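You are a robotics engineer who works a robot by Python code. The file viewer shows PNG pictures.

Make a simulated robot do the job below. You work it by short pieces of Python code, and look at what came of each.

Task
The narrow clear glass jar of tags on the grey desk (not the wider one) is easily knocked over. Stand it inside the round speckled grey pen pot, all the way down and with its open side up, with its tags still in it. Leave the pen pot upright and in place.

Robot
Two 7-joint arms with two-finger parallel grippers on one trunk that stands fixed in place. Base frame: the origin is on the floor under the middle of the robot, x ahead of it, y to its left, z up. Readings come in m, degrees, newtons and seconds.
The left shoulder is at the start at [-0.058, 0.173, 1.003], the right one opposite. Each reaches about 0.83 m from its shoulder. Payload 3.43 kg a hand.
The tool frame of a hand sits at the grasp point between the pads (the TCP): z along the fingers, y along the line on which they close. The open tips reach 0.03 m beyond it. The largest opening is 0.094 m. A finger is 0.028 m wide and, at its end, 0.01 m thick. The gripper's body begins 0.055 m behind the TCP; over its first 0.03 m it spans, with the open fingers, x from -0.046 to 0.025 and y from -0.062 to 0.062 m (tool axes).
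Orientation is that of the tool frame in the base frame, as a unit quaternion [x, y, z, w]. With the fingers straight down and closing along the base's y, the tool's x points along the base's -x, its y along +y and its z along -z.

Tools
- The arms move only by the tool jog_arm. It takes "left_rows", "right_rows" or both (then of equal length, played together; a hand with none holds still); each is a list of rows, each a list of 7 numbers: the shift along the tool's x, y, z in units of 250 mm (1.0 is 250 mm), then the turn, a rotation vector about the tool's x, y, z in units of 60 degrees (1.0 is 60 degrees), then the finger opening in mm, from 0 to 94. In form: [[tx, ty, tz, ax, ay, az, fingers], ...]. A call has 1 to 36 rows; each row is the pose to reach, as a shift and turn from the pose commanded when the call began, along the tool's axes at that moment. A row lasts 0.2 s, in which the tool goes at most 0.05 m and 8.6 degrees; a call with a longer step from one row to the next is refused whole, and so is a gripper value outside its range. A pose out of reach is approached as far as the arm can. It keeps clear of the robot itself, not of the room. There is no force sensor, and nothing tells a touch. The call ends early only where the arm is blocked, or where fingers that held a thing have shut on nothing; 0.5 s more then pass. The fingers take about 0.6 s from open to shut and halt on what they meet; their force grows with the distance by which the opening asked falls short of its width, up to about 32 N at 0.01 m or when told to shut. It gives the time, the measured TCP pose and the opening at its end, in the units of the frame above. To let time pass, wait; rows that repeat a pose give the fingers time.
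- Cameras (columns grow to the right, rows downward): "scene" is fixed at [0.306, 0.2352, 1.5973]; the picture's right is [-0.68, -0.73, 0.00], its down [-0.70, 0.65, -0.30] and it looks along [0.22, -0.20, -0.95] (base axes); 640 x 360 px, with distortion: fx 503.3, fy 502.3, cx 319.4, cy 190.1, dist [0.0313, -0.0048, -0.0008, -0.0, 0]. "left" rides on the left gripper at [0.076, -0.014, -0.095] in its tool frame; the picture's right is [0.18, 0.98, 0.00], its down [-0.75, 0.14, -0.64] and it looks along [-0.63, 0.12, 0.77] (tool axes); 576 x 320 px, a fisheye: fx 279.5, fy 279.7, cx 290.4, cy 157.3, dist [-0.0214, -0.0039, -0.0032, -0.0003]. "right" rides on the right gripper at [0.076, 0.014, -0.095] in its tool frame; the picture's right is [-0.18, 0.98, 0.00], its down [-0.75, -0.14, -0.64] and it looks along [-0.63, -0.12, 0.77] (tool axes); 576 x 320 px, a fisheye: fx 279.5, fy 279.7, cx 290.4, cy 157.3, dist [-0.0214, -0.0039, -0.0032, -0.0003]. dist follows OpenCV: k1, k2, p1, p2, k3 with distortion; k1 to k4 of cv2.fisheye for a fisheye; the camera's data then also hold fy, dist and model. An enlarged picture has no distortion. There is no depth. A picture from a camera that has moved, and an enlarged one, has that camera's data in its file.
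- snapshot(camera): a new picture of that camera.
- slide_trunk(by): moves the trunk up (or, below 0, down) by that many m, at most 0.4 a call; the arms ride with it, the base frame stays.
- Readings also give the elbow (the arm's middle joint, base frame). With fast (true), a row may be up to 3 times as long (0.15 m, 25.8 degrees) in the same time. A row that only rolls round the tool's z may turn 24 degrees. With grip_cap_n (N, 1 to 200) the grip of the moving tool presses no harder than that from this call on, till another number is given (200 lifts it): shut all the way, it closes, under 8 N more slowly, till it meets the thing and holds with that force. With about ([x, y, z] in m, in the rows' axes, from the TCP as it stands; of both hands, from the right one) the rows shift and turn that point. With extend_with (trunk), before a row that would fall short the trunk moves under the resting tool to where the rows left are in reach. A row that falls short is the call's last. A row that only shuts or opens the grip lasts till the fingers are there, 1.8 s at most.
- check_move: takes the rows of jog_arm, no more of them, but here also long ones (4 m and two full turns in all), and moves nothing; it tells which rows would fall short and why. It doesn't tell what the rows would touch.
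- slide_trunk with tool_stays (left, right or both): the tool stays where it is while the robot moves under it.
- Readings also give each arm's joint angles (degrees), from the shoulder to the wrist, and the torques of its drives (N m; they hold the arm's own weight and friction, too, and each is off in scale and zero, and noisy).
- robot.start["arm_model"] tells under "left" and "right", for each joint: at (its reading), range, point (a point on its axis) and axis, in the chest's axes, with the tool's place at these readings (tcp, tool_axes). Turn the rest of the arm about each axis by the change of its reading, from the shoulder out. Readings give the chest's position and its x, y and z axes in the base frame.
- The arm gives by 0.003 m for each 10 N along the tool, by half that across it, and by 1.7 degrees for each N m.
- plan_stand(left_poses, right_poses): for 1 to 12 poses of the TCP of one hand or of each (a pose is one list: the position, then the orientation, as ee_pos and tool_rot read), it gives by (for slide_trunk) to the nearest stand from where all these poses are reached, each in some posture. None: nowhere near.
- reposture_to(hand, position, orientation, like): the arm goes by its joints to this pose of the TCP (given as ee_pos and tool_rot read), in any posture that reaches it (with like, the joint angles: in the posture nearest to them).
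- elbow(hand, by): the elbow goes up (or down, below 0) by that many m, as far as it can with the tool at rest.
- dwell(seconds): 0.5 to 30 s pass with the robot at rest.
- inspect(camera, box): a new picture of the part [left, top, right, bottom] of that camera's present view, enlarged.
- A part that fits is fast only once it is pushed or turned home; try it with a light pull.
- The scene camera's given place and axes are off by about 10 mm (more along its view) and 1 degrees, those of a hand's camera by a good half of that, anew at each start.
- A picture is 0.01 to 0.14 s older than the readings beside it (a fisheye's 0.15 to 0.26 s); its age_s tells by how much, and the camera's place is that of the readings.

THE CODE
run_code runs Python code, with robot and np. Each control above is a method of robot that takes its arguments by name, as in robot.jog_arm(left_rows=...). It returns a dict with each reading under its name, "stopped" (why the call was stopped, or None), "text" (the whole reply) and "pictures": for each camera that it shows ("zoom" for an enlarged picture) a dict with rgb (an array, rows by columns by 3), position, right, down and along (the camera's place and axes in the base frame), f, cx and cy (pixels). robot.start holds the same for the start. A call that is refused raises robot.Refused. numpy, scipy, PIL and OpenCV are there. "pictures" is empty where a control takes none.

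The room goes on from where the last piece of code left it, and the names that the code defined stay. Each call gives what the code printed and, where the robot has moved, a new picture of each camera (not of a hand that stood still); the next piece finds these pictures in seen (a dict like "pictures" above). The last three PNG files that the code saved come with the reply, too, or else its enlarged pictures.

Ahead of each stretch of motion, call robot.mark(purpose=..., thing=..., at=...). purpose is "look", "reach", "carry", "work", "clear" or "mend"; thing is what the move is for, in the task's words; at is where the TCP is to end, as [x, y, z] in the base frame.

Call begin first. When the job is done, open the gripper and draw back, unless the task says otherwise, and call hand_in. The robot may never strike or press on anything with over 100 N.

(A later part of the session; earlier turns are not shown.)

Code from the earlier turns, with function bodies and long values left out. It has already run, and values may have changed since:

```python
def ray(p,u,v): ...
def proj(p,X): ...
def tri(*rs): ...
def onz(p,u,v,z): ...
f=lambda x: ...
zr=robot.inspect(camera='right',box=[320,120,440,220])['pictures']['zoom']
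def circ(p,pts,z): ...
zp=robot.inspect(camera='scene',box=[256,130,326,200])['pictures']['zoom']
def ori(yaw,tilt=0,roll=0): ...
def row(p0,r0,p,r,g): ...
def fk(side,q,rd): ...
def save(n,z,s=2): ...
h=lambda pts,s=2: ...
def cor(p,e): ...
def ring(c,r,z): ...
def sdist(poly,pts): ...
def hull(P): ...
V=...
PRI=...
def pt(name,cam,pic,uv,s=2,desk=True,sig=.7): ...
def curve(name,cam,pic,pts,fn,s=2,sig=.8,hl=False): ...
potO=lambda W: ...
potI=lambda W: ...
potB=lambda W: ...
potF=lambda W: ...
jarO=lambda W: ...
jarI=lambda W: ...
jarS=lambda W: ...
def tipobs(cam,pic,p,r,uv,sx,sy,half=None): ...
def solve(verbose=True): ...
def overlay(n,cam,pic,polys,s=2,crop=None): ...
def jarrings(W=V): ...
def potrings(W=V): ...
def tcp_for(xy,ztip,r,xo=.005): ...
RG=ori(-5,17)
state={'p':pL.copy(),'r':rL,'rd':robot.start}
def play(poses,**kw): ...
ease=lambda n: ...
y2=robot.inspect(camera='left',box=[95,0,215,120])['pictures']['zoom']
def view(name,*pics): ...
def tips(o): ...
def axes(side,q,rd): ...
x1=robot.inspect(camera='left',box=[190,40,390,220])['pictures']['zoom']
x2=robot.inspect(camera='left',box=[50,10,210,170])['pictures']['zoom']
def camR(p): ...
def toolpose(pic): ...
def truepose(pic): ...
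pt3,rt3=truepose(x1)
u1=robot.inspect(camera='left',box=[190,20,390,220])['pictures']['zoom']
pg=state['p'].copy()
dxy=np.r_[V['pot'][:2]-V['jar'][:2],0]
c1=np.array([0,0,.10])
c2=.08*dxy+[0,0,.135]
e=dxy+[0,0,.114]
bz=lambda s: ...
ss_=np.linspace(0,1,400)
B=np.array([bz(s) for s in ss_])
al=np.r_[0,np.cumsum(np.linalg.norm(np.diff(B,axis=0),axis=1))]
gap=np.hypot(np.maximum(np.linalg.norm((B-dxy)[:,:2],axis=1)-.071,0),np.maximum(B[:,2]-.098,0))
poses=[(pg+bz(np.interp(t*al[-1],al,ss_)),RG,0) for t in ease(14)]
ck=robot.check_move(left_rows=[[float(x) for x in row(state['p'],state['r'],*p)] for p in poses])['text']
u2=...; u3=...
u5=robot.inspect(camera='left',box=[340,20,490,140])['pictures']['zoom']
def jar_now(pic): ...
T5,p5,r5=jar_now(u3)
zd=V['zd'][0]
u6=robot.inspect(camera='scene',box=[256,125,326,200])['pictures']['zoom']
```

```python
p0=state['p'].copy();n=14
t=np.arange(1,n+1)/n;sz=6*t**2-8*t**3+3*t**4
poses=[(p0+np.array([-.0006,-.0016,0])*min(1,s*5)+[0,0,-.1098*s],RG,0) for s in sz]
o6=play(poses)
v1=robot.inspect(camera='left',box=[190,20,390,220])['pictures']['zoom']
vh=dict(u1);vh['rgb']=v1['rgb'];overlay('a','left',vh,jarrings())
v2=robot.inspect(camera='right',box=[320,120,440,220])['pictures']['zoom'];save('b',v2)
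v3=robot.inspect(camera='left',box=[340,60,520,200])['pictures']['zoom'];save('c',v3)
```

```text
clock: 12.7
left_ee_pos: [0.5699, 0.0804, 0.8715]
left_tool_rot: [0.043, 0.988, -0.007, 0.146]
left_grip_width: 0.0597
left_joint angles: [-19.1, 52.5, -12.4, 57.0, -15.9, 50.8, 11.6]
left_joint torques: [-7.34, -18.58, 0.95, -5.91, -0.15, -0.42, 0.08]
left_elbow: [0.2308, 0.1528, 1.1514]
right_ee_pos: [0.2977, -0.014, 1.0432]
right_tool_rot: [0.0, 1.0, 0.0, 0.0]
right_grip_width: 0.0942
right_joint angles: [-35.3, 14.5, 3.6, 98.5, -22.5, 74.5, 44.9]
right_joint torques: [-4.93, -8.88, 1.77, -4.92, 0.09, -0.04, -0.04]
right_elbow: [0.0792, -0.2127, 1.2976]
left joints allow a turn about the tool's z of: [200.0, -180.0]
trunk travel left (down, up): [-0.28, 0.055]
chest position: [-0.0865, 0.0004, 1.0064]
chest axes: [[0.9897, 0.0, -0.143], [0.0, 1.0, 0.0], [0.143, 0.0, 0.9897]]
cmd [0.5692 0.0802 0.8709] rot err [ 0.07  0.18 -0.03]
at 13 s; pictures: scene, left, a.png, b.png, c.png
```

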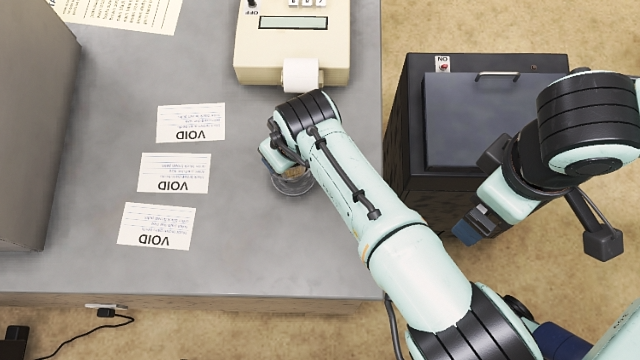

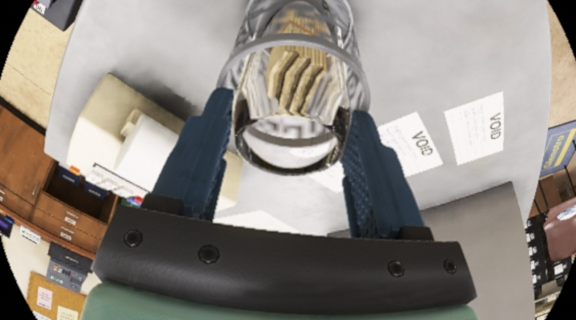

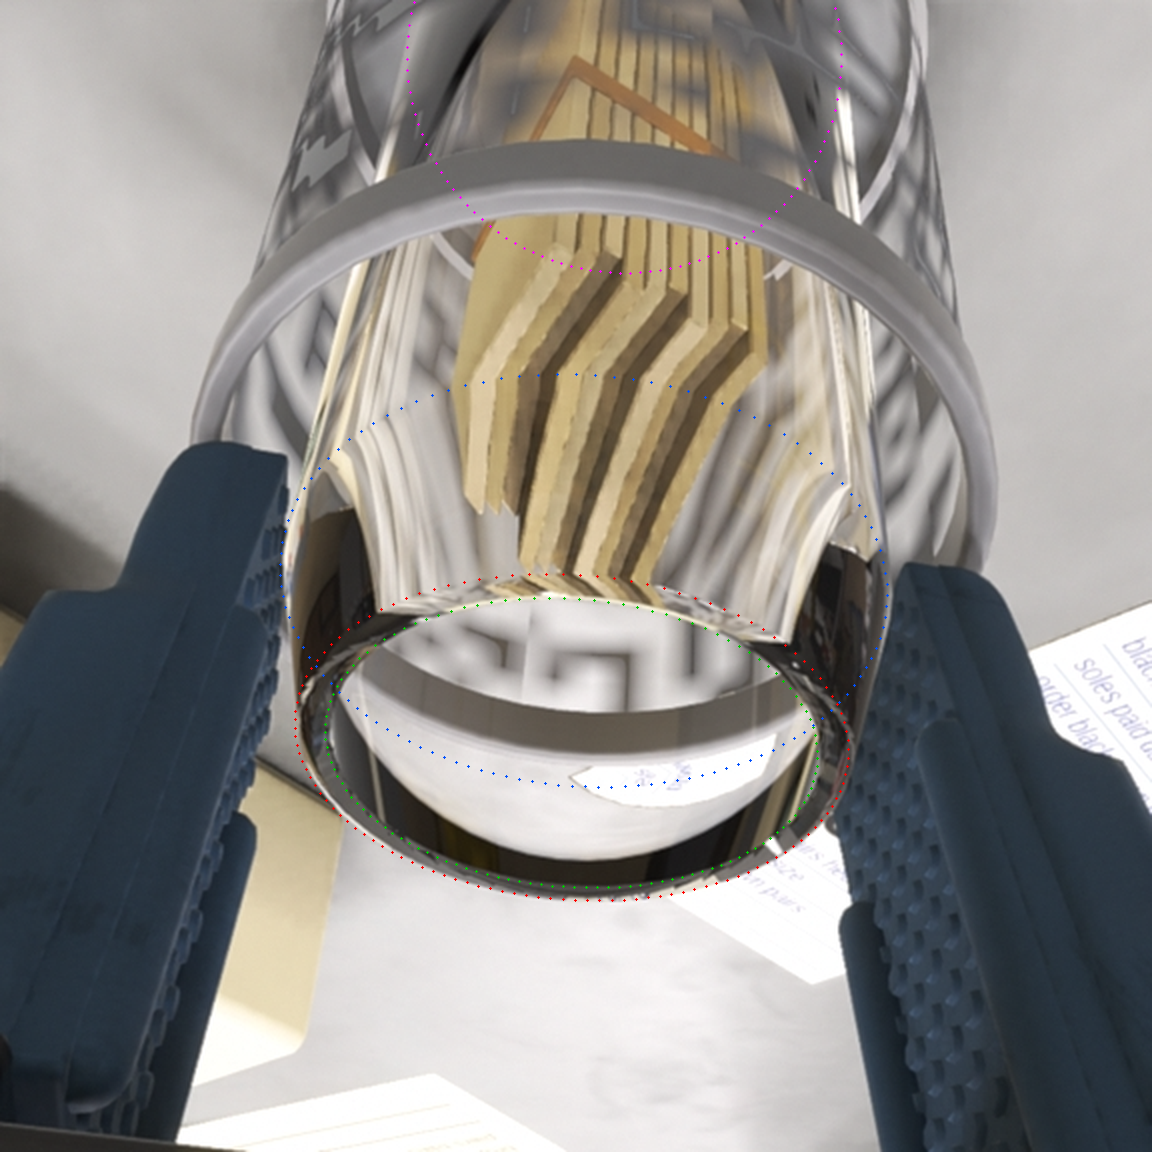

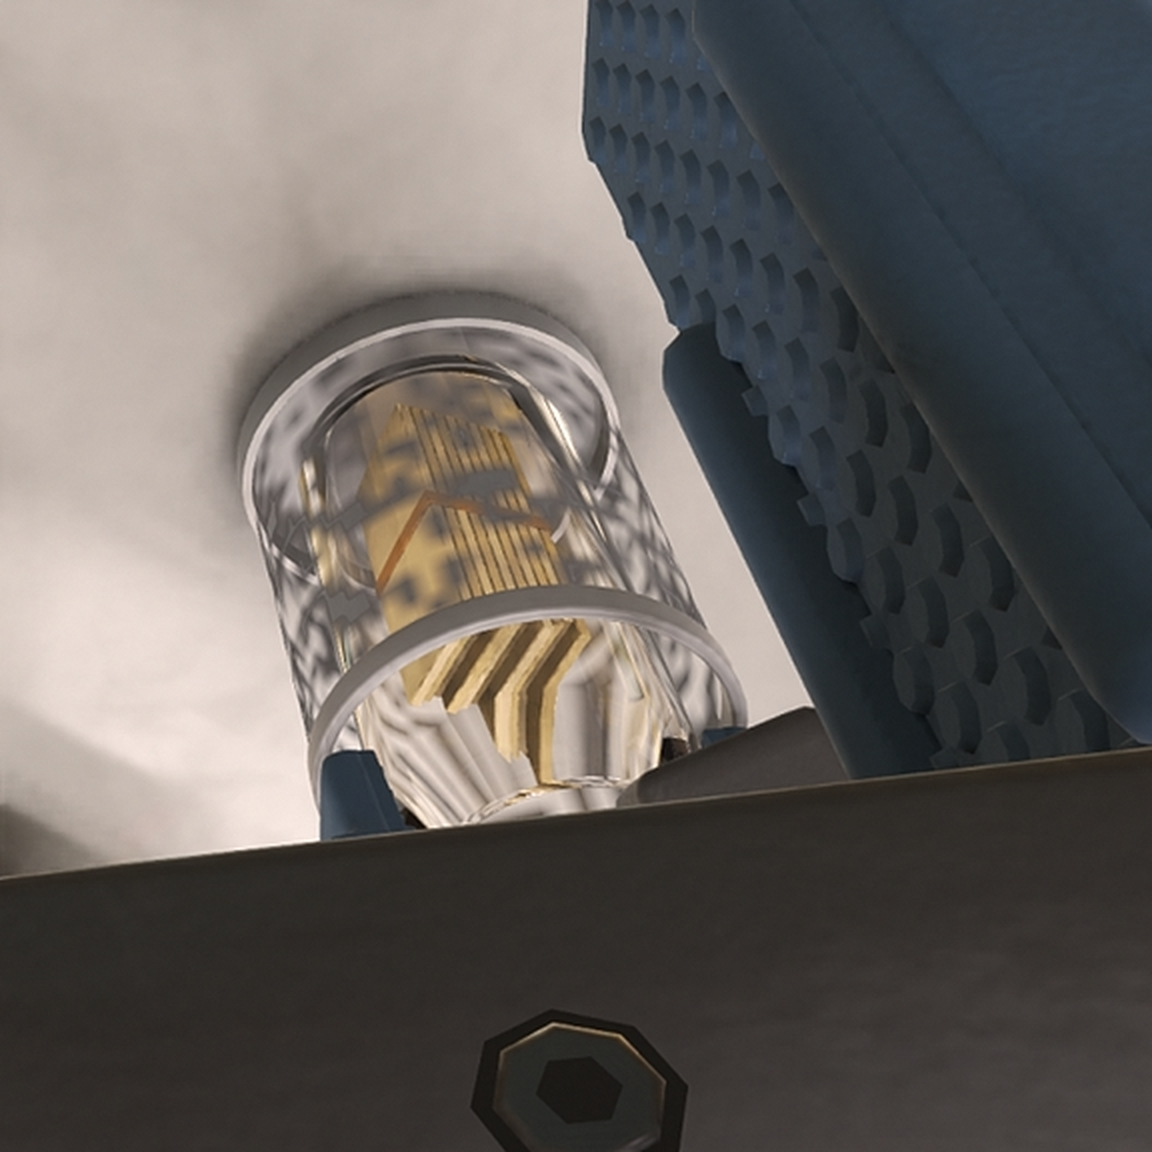

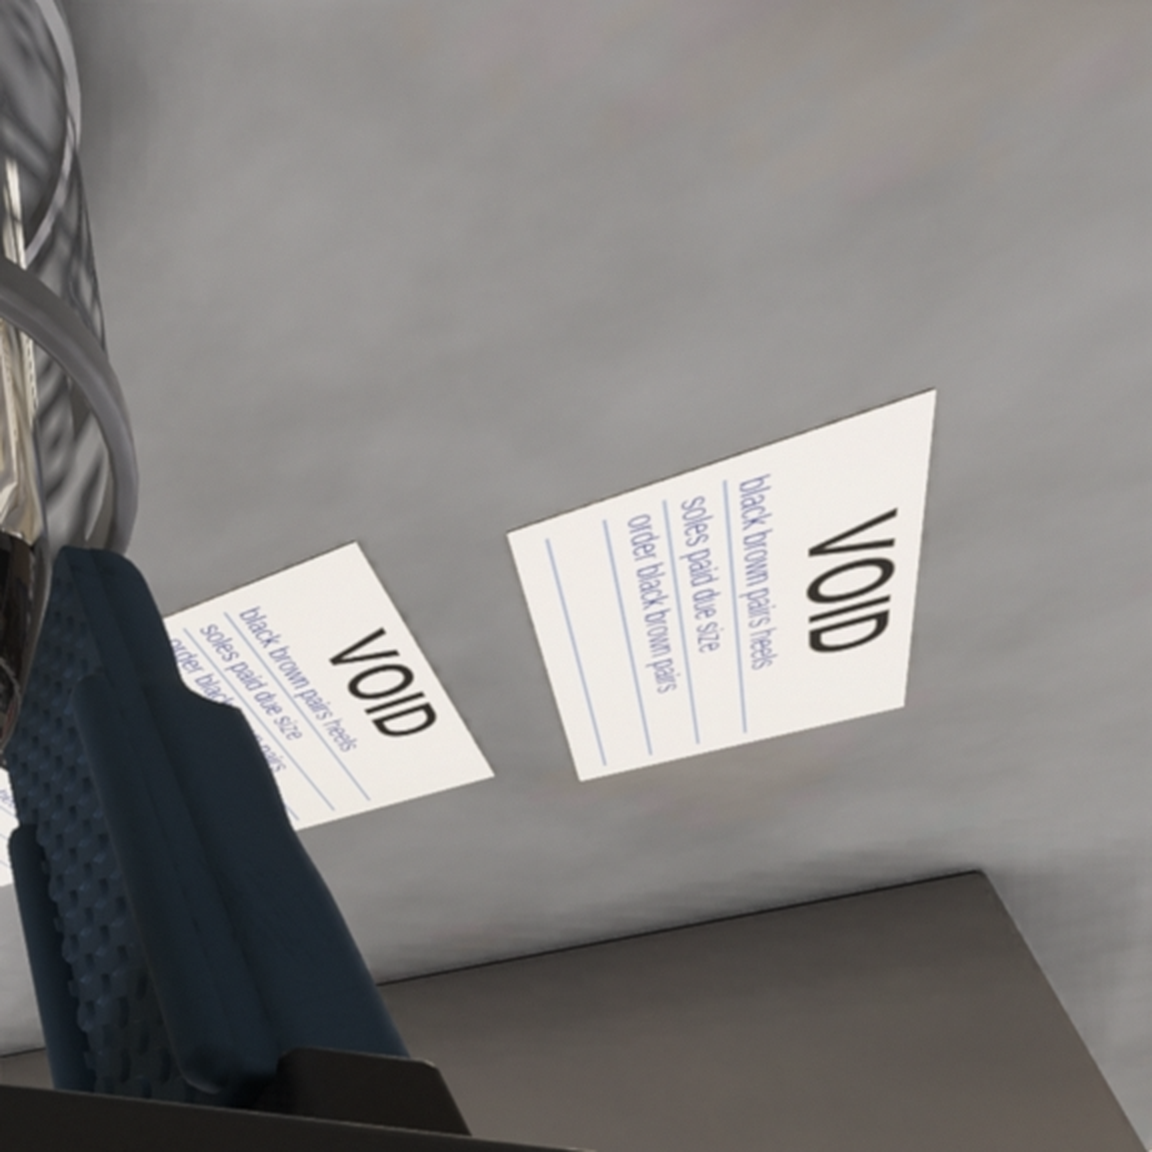

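```python
view('cv6',v1,v3)
for k in('cv5','cv6'):PRI[k]=(np.zeros(6),np.array([.0008]*3+[.002]*3))
for n,uv in dict(c1a=(936,389),c1b=(904,707),c1c=(580,782),c1d=(507,533),c2a=(357,541),c2b=(495,776)).items():pt(n,'left',v3,uv)
for n,uv in dict(c1a=(877,319),c1b=(903,722),c1c=(584,832),c1d=(479,506),c2a=(332,518),c2b=(496,828)).items():pt(n,'left',u5,uv)
curve('potI','left',v1,[(580,213),(420,238),(780,254),(300,303),(900,349)],potI,sig=2)
curve('potO','left',v1,[(998,500)],potO,sig=2)
solve(False)
T6,p6,r6=jar_now(v1);zd=V['zd'][0];PC=np.r_[V['pot'][:2],zd]
print('base rel pot',((T6(np.r_[V['jar'][:2],zd])-PC)*1000).round(1))
for sy in(-1,1):print('low corner',((p6+r6.apply([.0138,sy*.0305,V['tip'][2]])-PC)*1000).round(1))
for pic,cam,pts in [(x2,'left',[(930,699)]),(y2,'left',[(920,606)]),(zp,'scene',[(670,254),(520,310),(800,296)]),(zr,'right',[(400,574)]),(v1,'left',[(342,30),(906,40)])]:
    c=cor(pic,V[cam]+(V[pic['view']] if 'view' in pic else 0))
    print(cam,[[round(float(np.linalg.norm(onz(c,u,v,zd+dz)[:2]-V['pot'][:2]))*1000,1) for dz in(.002,.003,.004,.005)] for u,v in h(pts)])
```

```text
scene [-10.7  -4.1  -9.9  -0.3 -11.9  15.6] +- [1.9 1.9 2.2 2.1 2.1 2.3]
left [-0.1 -1.5  0.5  2.4 -2.  -3.3] +- [0.3 0.9 1.6 1.5 2.  1.4]
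right [-3.4  3.9  0.9 -1.8 -6.7 -3.8] +- [0.5 1.  1.4 3.1 3.2 2.4]
zd [740.2] +- [1.8]
pot [573.9  80.2  41.   38.3  98.3   9.7  40.3] +- [1.4 0.5 0.2 0.2 0.4 0.4 0.1]
jar [537.4 213.   30.   25.5  22.7 120.8 102.3   4.3] +- [1.3 0.4 0.1 0.2 0.1 0.5 1.  0.7]
tip [13.6 47.8 29.1] +- [0.2 0.4 1.3]
base rel pot [ 0.  -0.1  4.8]
low corner [-11.3 -29.2 100.6]
low corner [ -5.9  31.6 100.5]
left [[39.5, 38.6, 37.7, 36.8]]
left [[38.7, 38.1, 37.5, 36.9]]
scene [[39.7, 39.3, 38.9, 38.5], [39.8, 39.4, 39.1, 38.7], [39.1, 38.9, 38.6, 38.3]]
right [[39.9, 38.9, 38.0, 37.1]]
left [[40.2, 40.0, 39.8, 39.6], [39.2, 39.1, 38.9, 38.8]]
at 13 s; pictures: none, as the robot has not moved
```

```python
o7=play([(state['p']+[0,0,-.0017],RG,0)])
if o7['stopped'] is None:
    p0=state['p'].copy();up=np.array([-.02,0,.105])
    robot.mark(purpose='clear',thing='narrow clear glass jar of tags, standing in the pen pot',at=[float(x) for x in p0+up])
    poses=[(p0,RG,68)]+[(p0+[up[0]*s*s,0,up[2]*s],RG,68 if s<.1 else min(94,68+50*s)) for s in ease(7)]
    o8=play(poses)
    t1=robot.inspect(camera='left',box=[225,0,365,140])['pictures']['zoom'];save('a',t1)
    t2=robot.inspect(camera='right',box=[320,120,440,220])['pictures']['zoom'];save('b',t2)
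    t3=robot.inspect(camera='scene',box=[256,125,326,200])['pictures']['zoom']
    sh=np.r_[V['pot'][:2]-V['jar'][:2],.0035]
    overlay('c','scene',t3,[jarI(V)+sh,potI(V),potB(V)])
```

```text
clock: 13.2
left_ee_pos: [0.5697, 0.0802, 0.8715]
left_tool_rot: [0.043, 0.988, -0.006, 0.147]
left_grip_width: 0.0597
left_joint angles: [-19.3, 52.5, -12.5, 57.3, -16.0, 50.6, 11.8]
left_joint torques: [-7.72, -17.2, 0.95, -5.08, -0.01, -0.25, 0.14]
left_elbow: [0.2281, 0.1508, 1.1534]
right_ee_pos: [0.2977, -0.014, 1.0432]
right_tool_rot: [0.0, 1.0, 0.0, 0.0]
right_grip_width: 0.0942
right_joint angles: [-35.3, 14.5, 3.6, 98.5, -22.5, 74.5, 44.9]
right_joint torques: [-4.79, -9.06, 1.77, -4.94, 0.11, -0.05, -0.05]
right_elbow: [0.0792, -0.2127, 1.2976]
left joints allow a turn about the tool's z of: [200.0, -180.0]
trunk travel left (down, up): [-0.28, 0.055]
chest position: [-0.0866, 0.0005, 1.0064]
chest axes: [[0.9897, 0.0, -0.1429], [0.0, 1.0, -0.0001], [0.1429, 0.0001, 0.9897]]
cmd [0.5692 0.0802 0.8692] rot err [-0.05  0.08 -0.01]
clock: 15.5
left_ee_pos: [0.5494, 0.0798, 0.9738]
left_tool_rot: [0.043, 0.988, -0.006, 0.147]
left_grip_width: 0.0937
left_joint angles: [-24.0, 43.2, -12.7, 56.8, -16.6, 61.3, 12.0]
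left_joint torques: [-6.38, -16.78, 1.14, -6.08, -0.12, -0.13, 0.02]
left_elbow: [0.2015, 0.1569, 1.1942]
right_ee_pos: [0.2977, -0.0141, 1.0432]
right_tool_rot: [0.0, 1.0, 0.0, 0.0]
right_grip_width: 0.0942
right_joint angles: [-35.3, 14.5, 3.6, 98.5, -22.5, 74.5, 44.9]
right_joint torques: [-4.93, -9.15, 2.04, -4.93, 0.09, -0.03, -0.02]
right_elbow: [0.0792, -0.2127, 1.2976]
left joints allow a turn about the tool's z of: [200.0, -180.0]
trunk travel left (down, up): [-0.28, 0.055]
chest position: [-0.0866, 0.0004, 1.0063]
chest axes: [[0.9897, 0.0, -0.143], [0.0, 1.0, 0.0], [0.143, 0.0, 0.9897]]
cmd [0.5492 0.0802 0.9742] rot err [-0.05  0.08 -0.01]
at 16 s; pictures: scene, left, a.png, b.png, c.png
```

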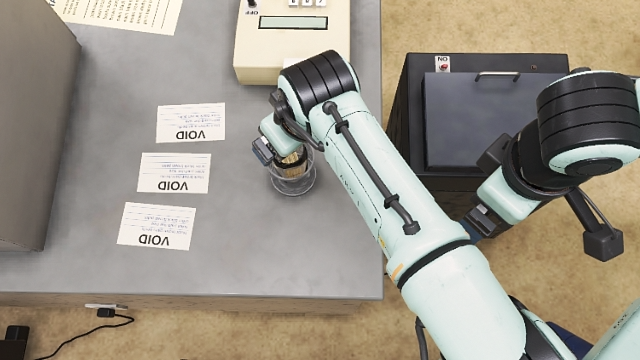

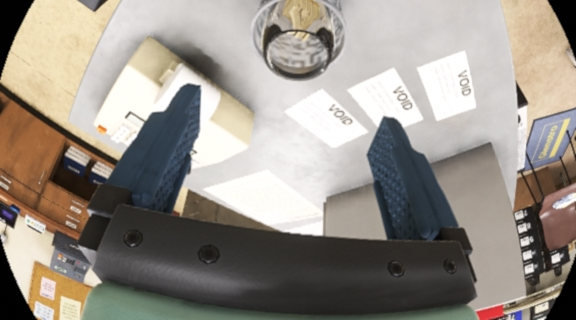

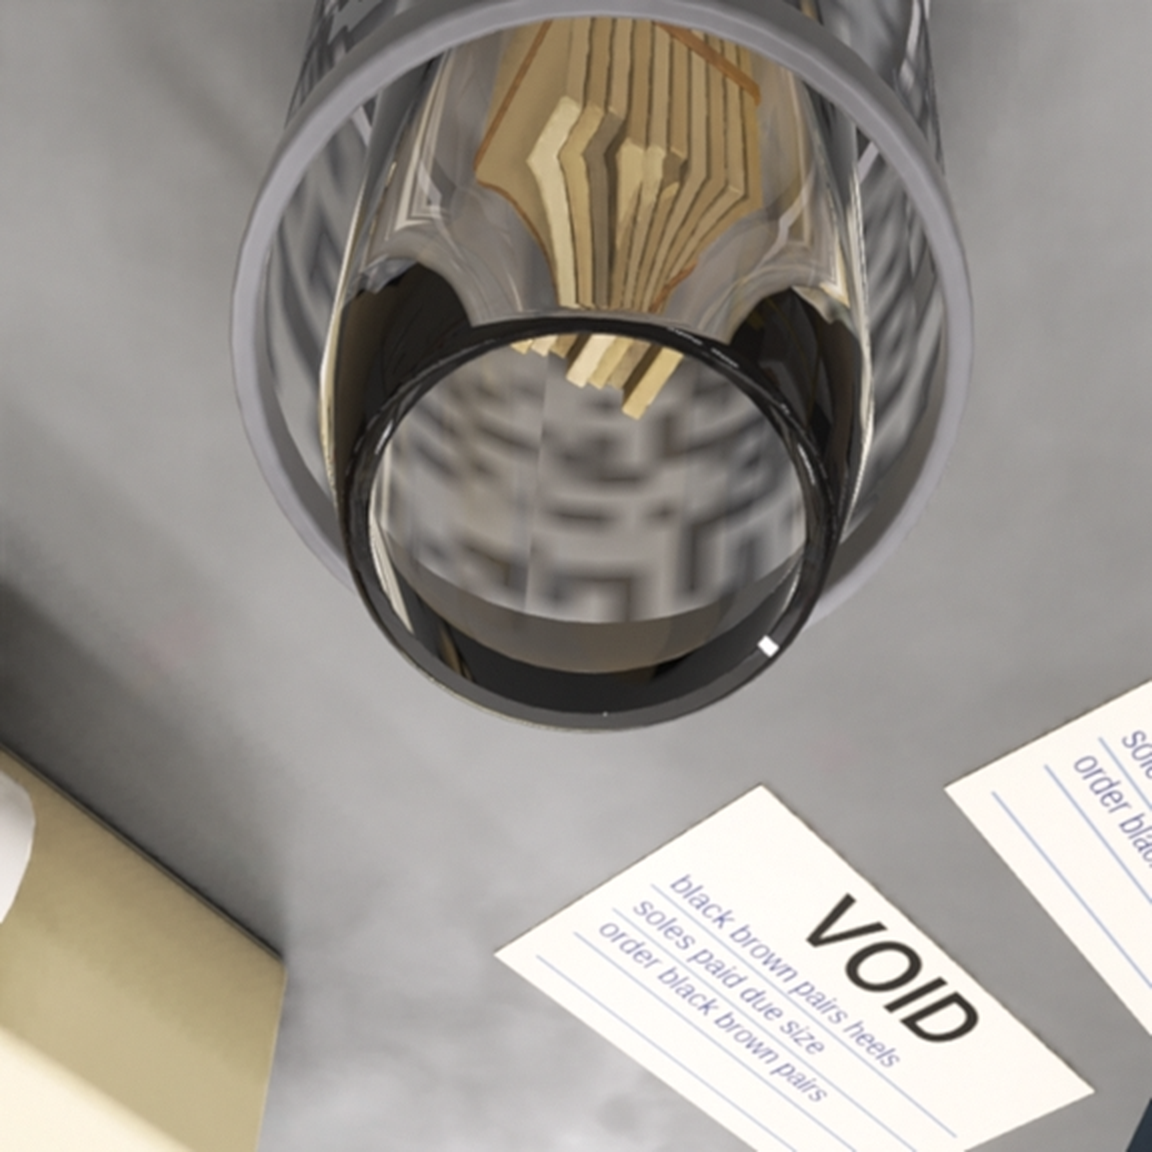

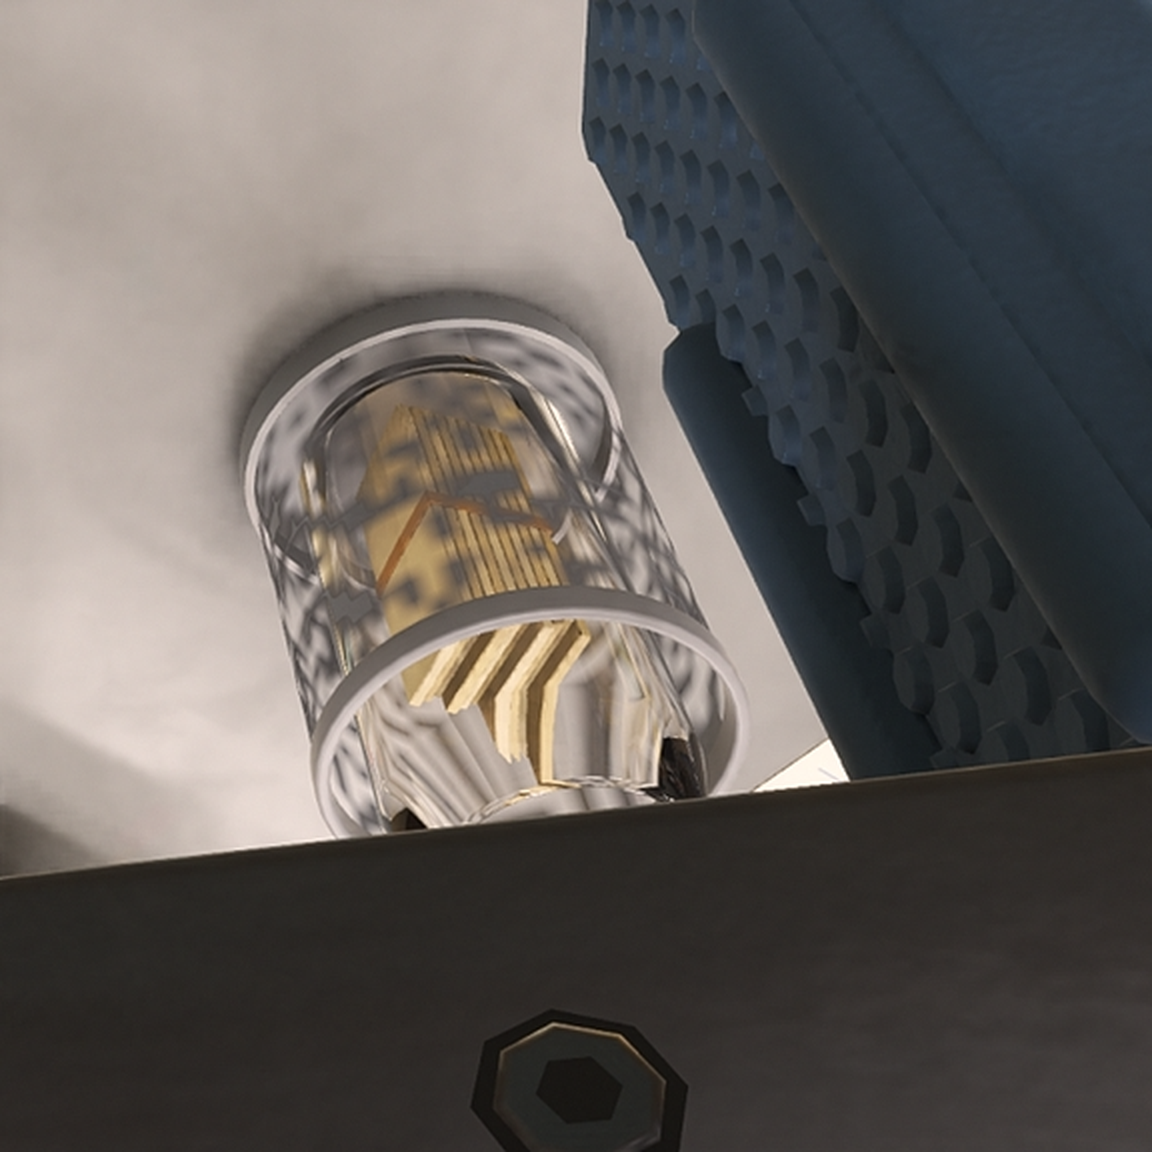

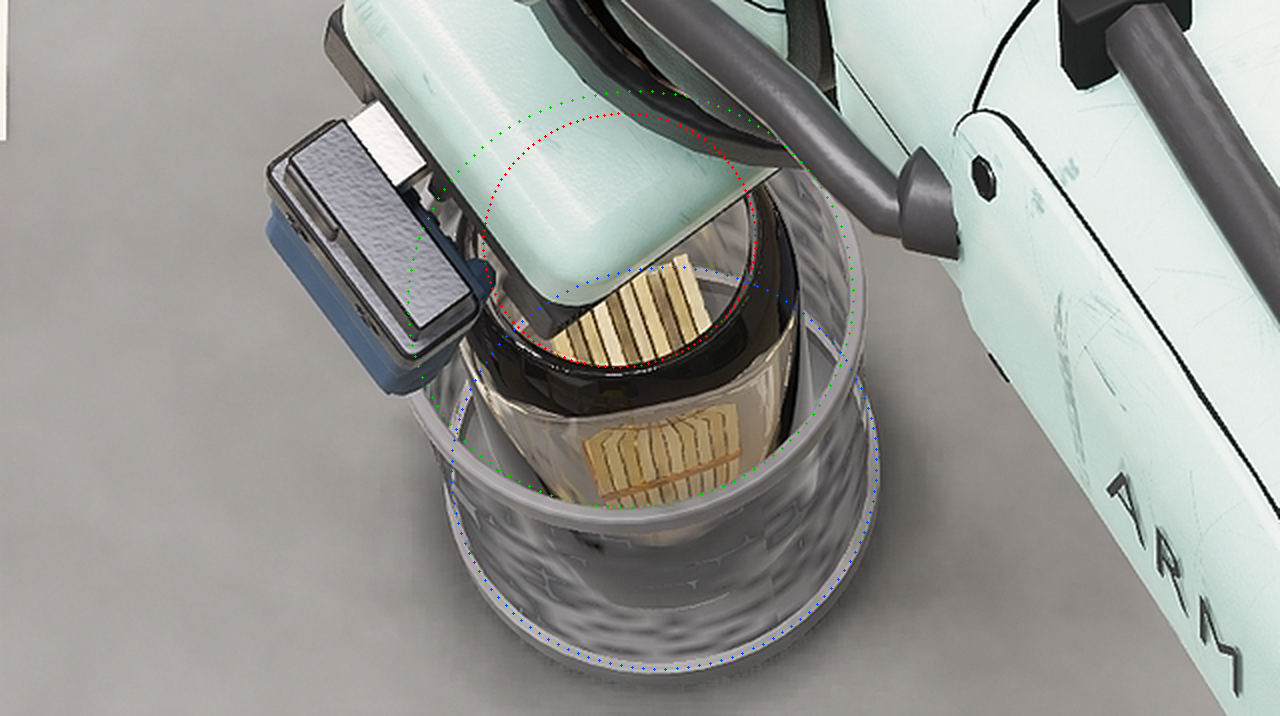

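Request:
hand_in()

```text
Handed in.
```

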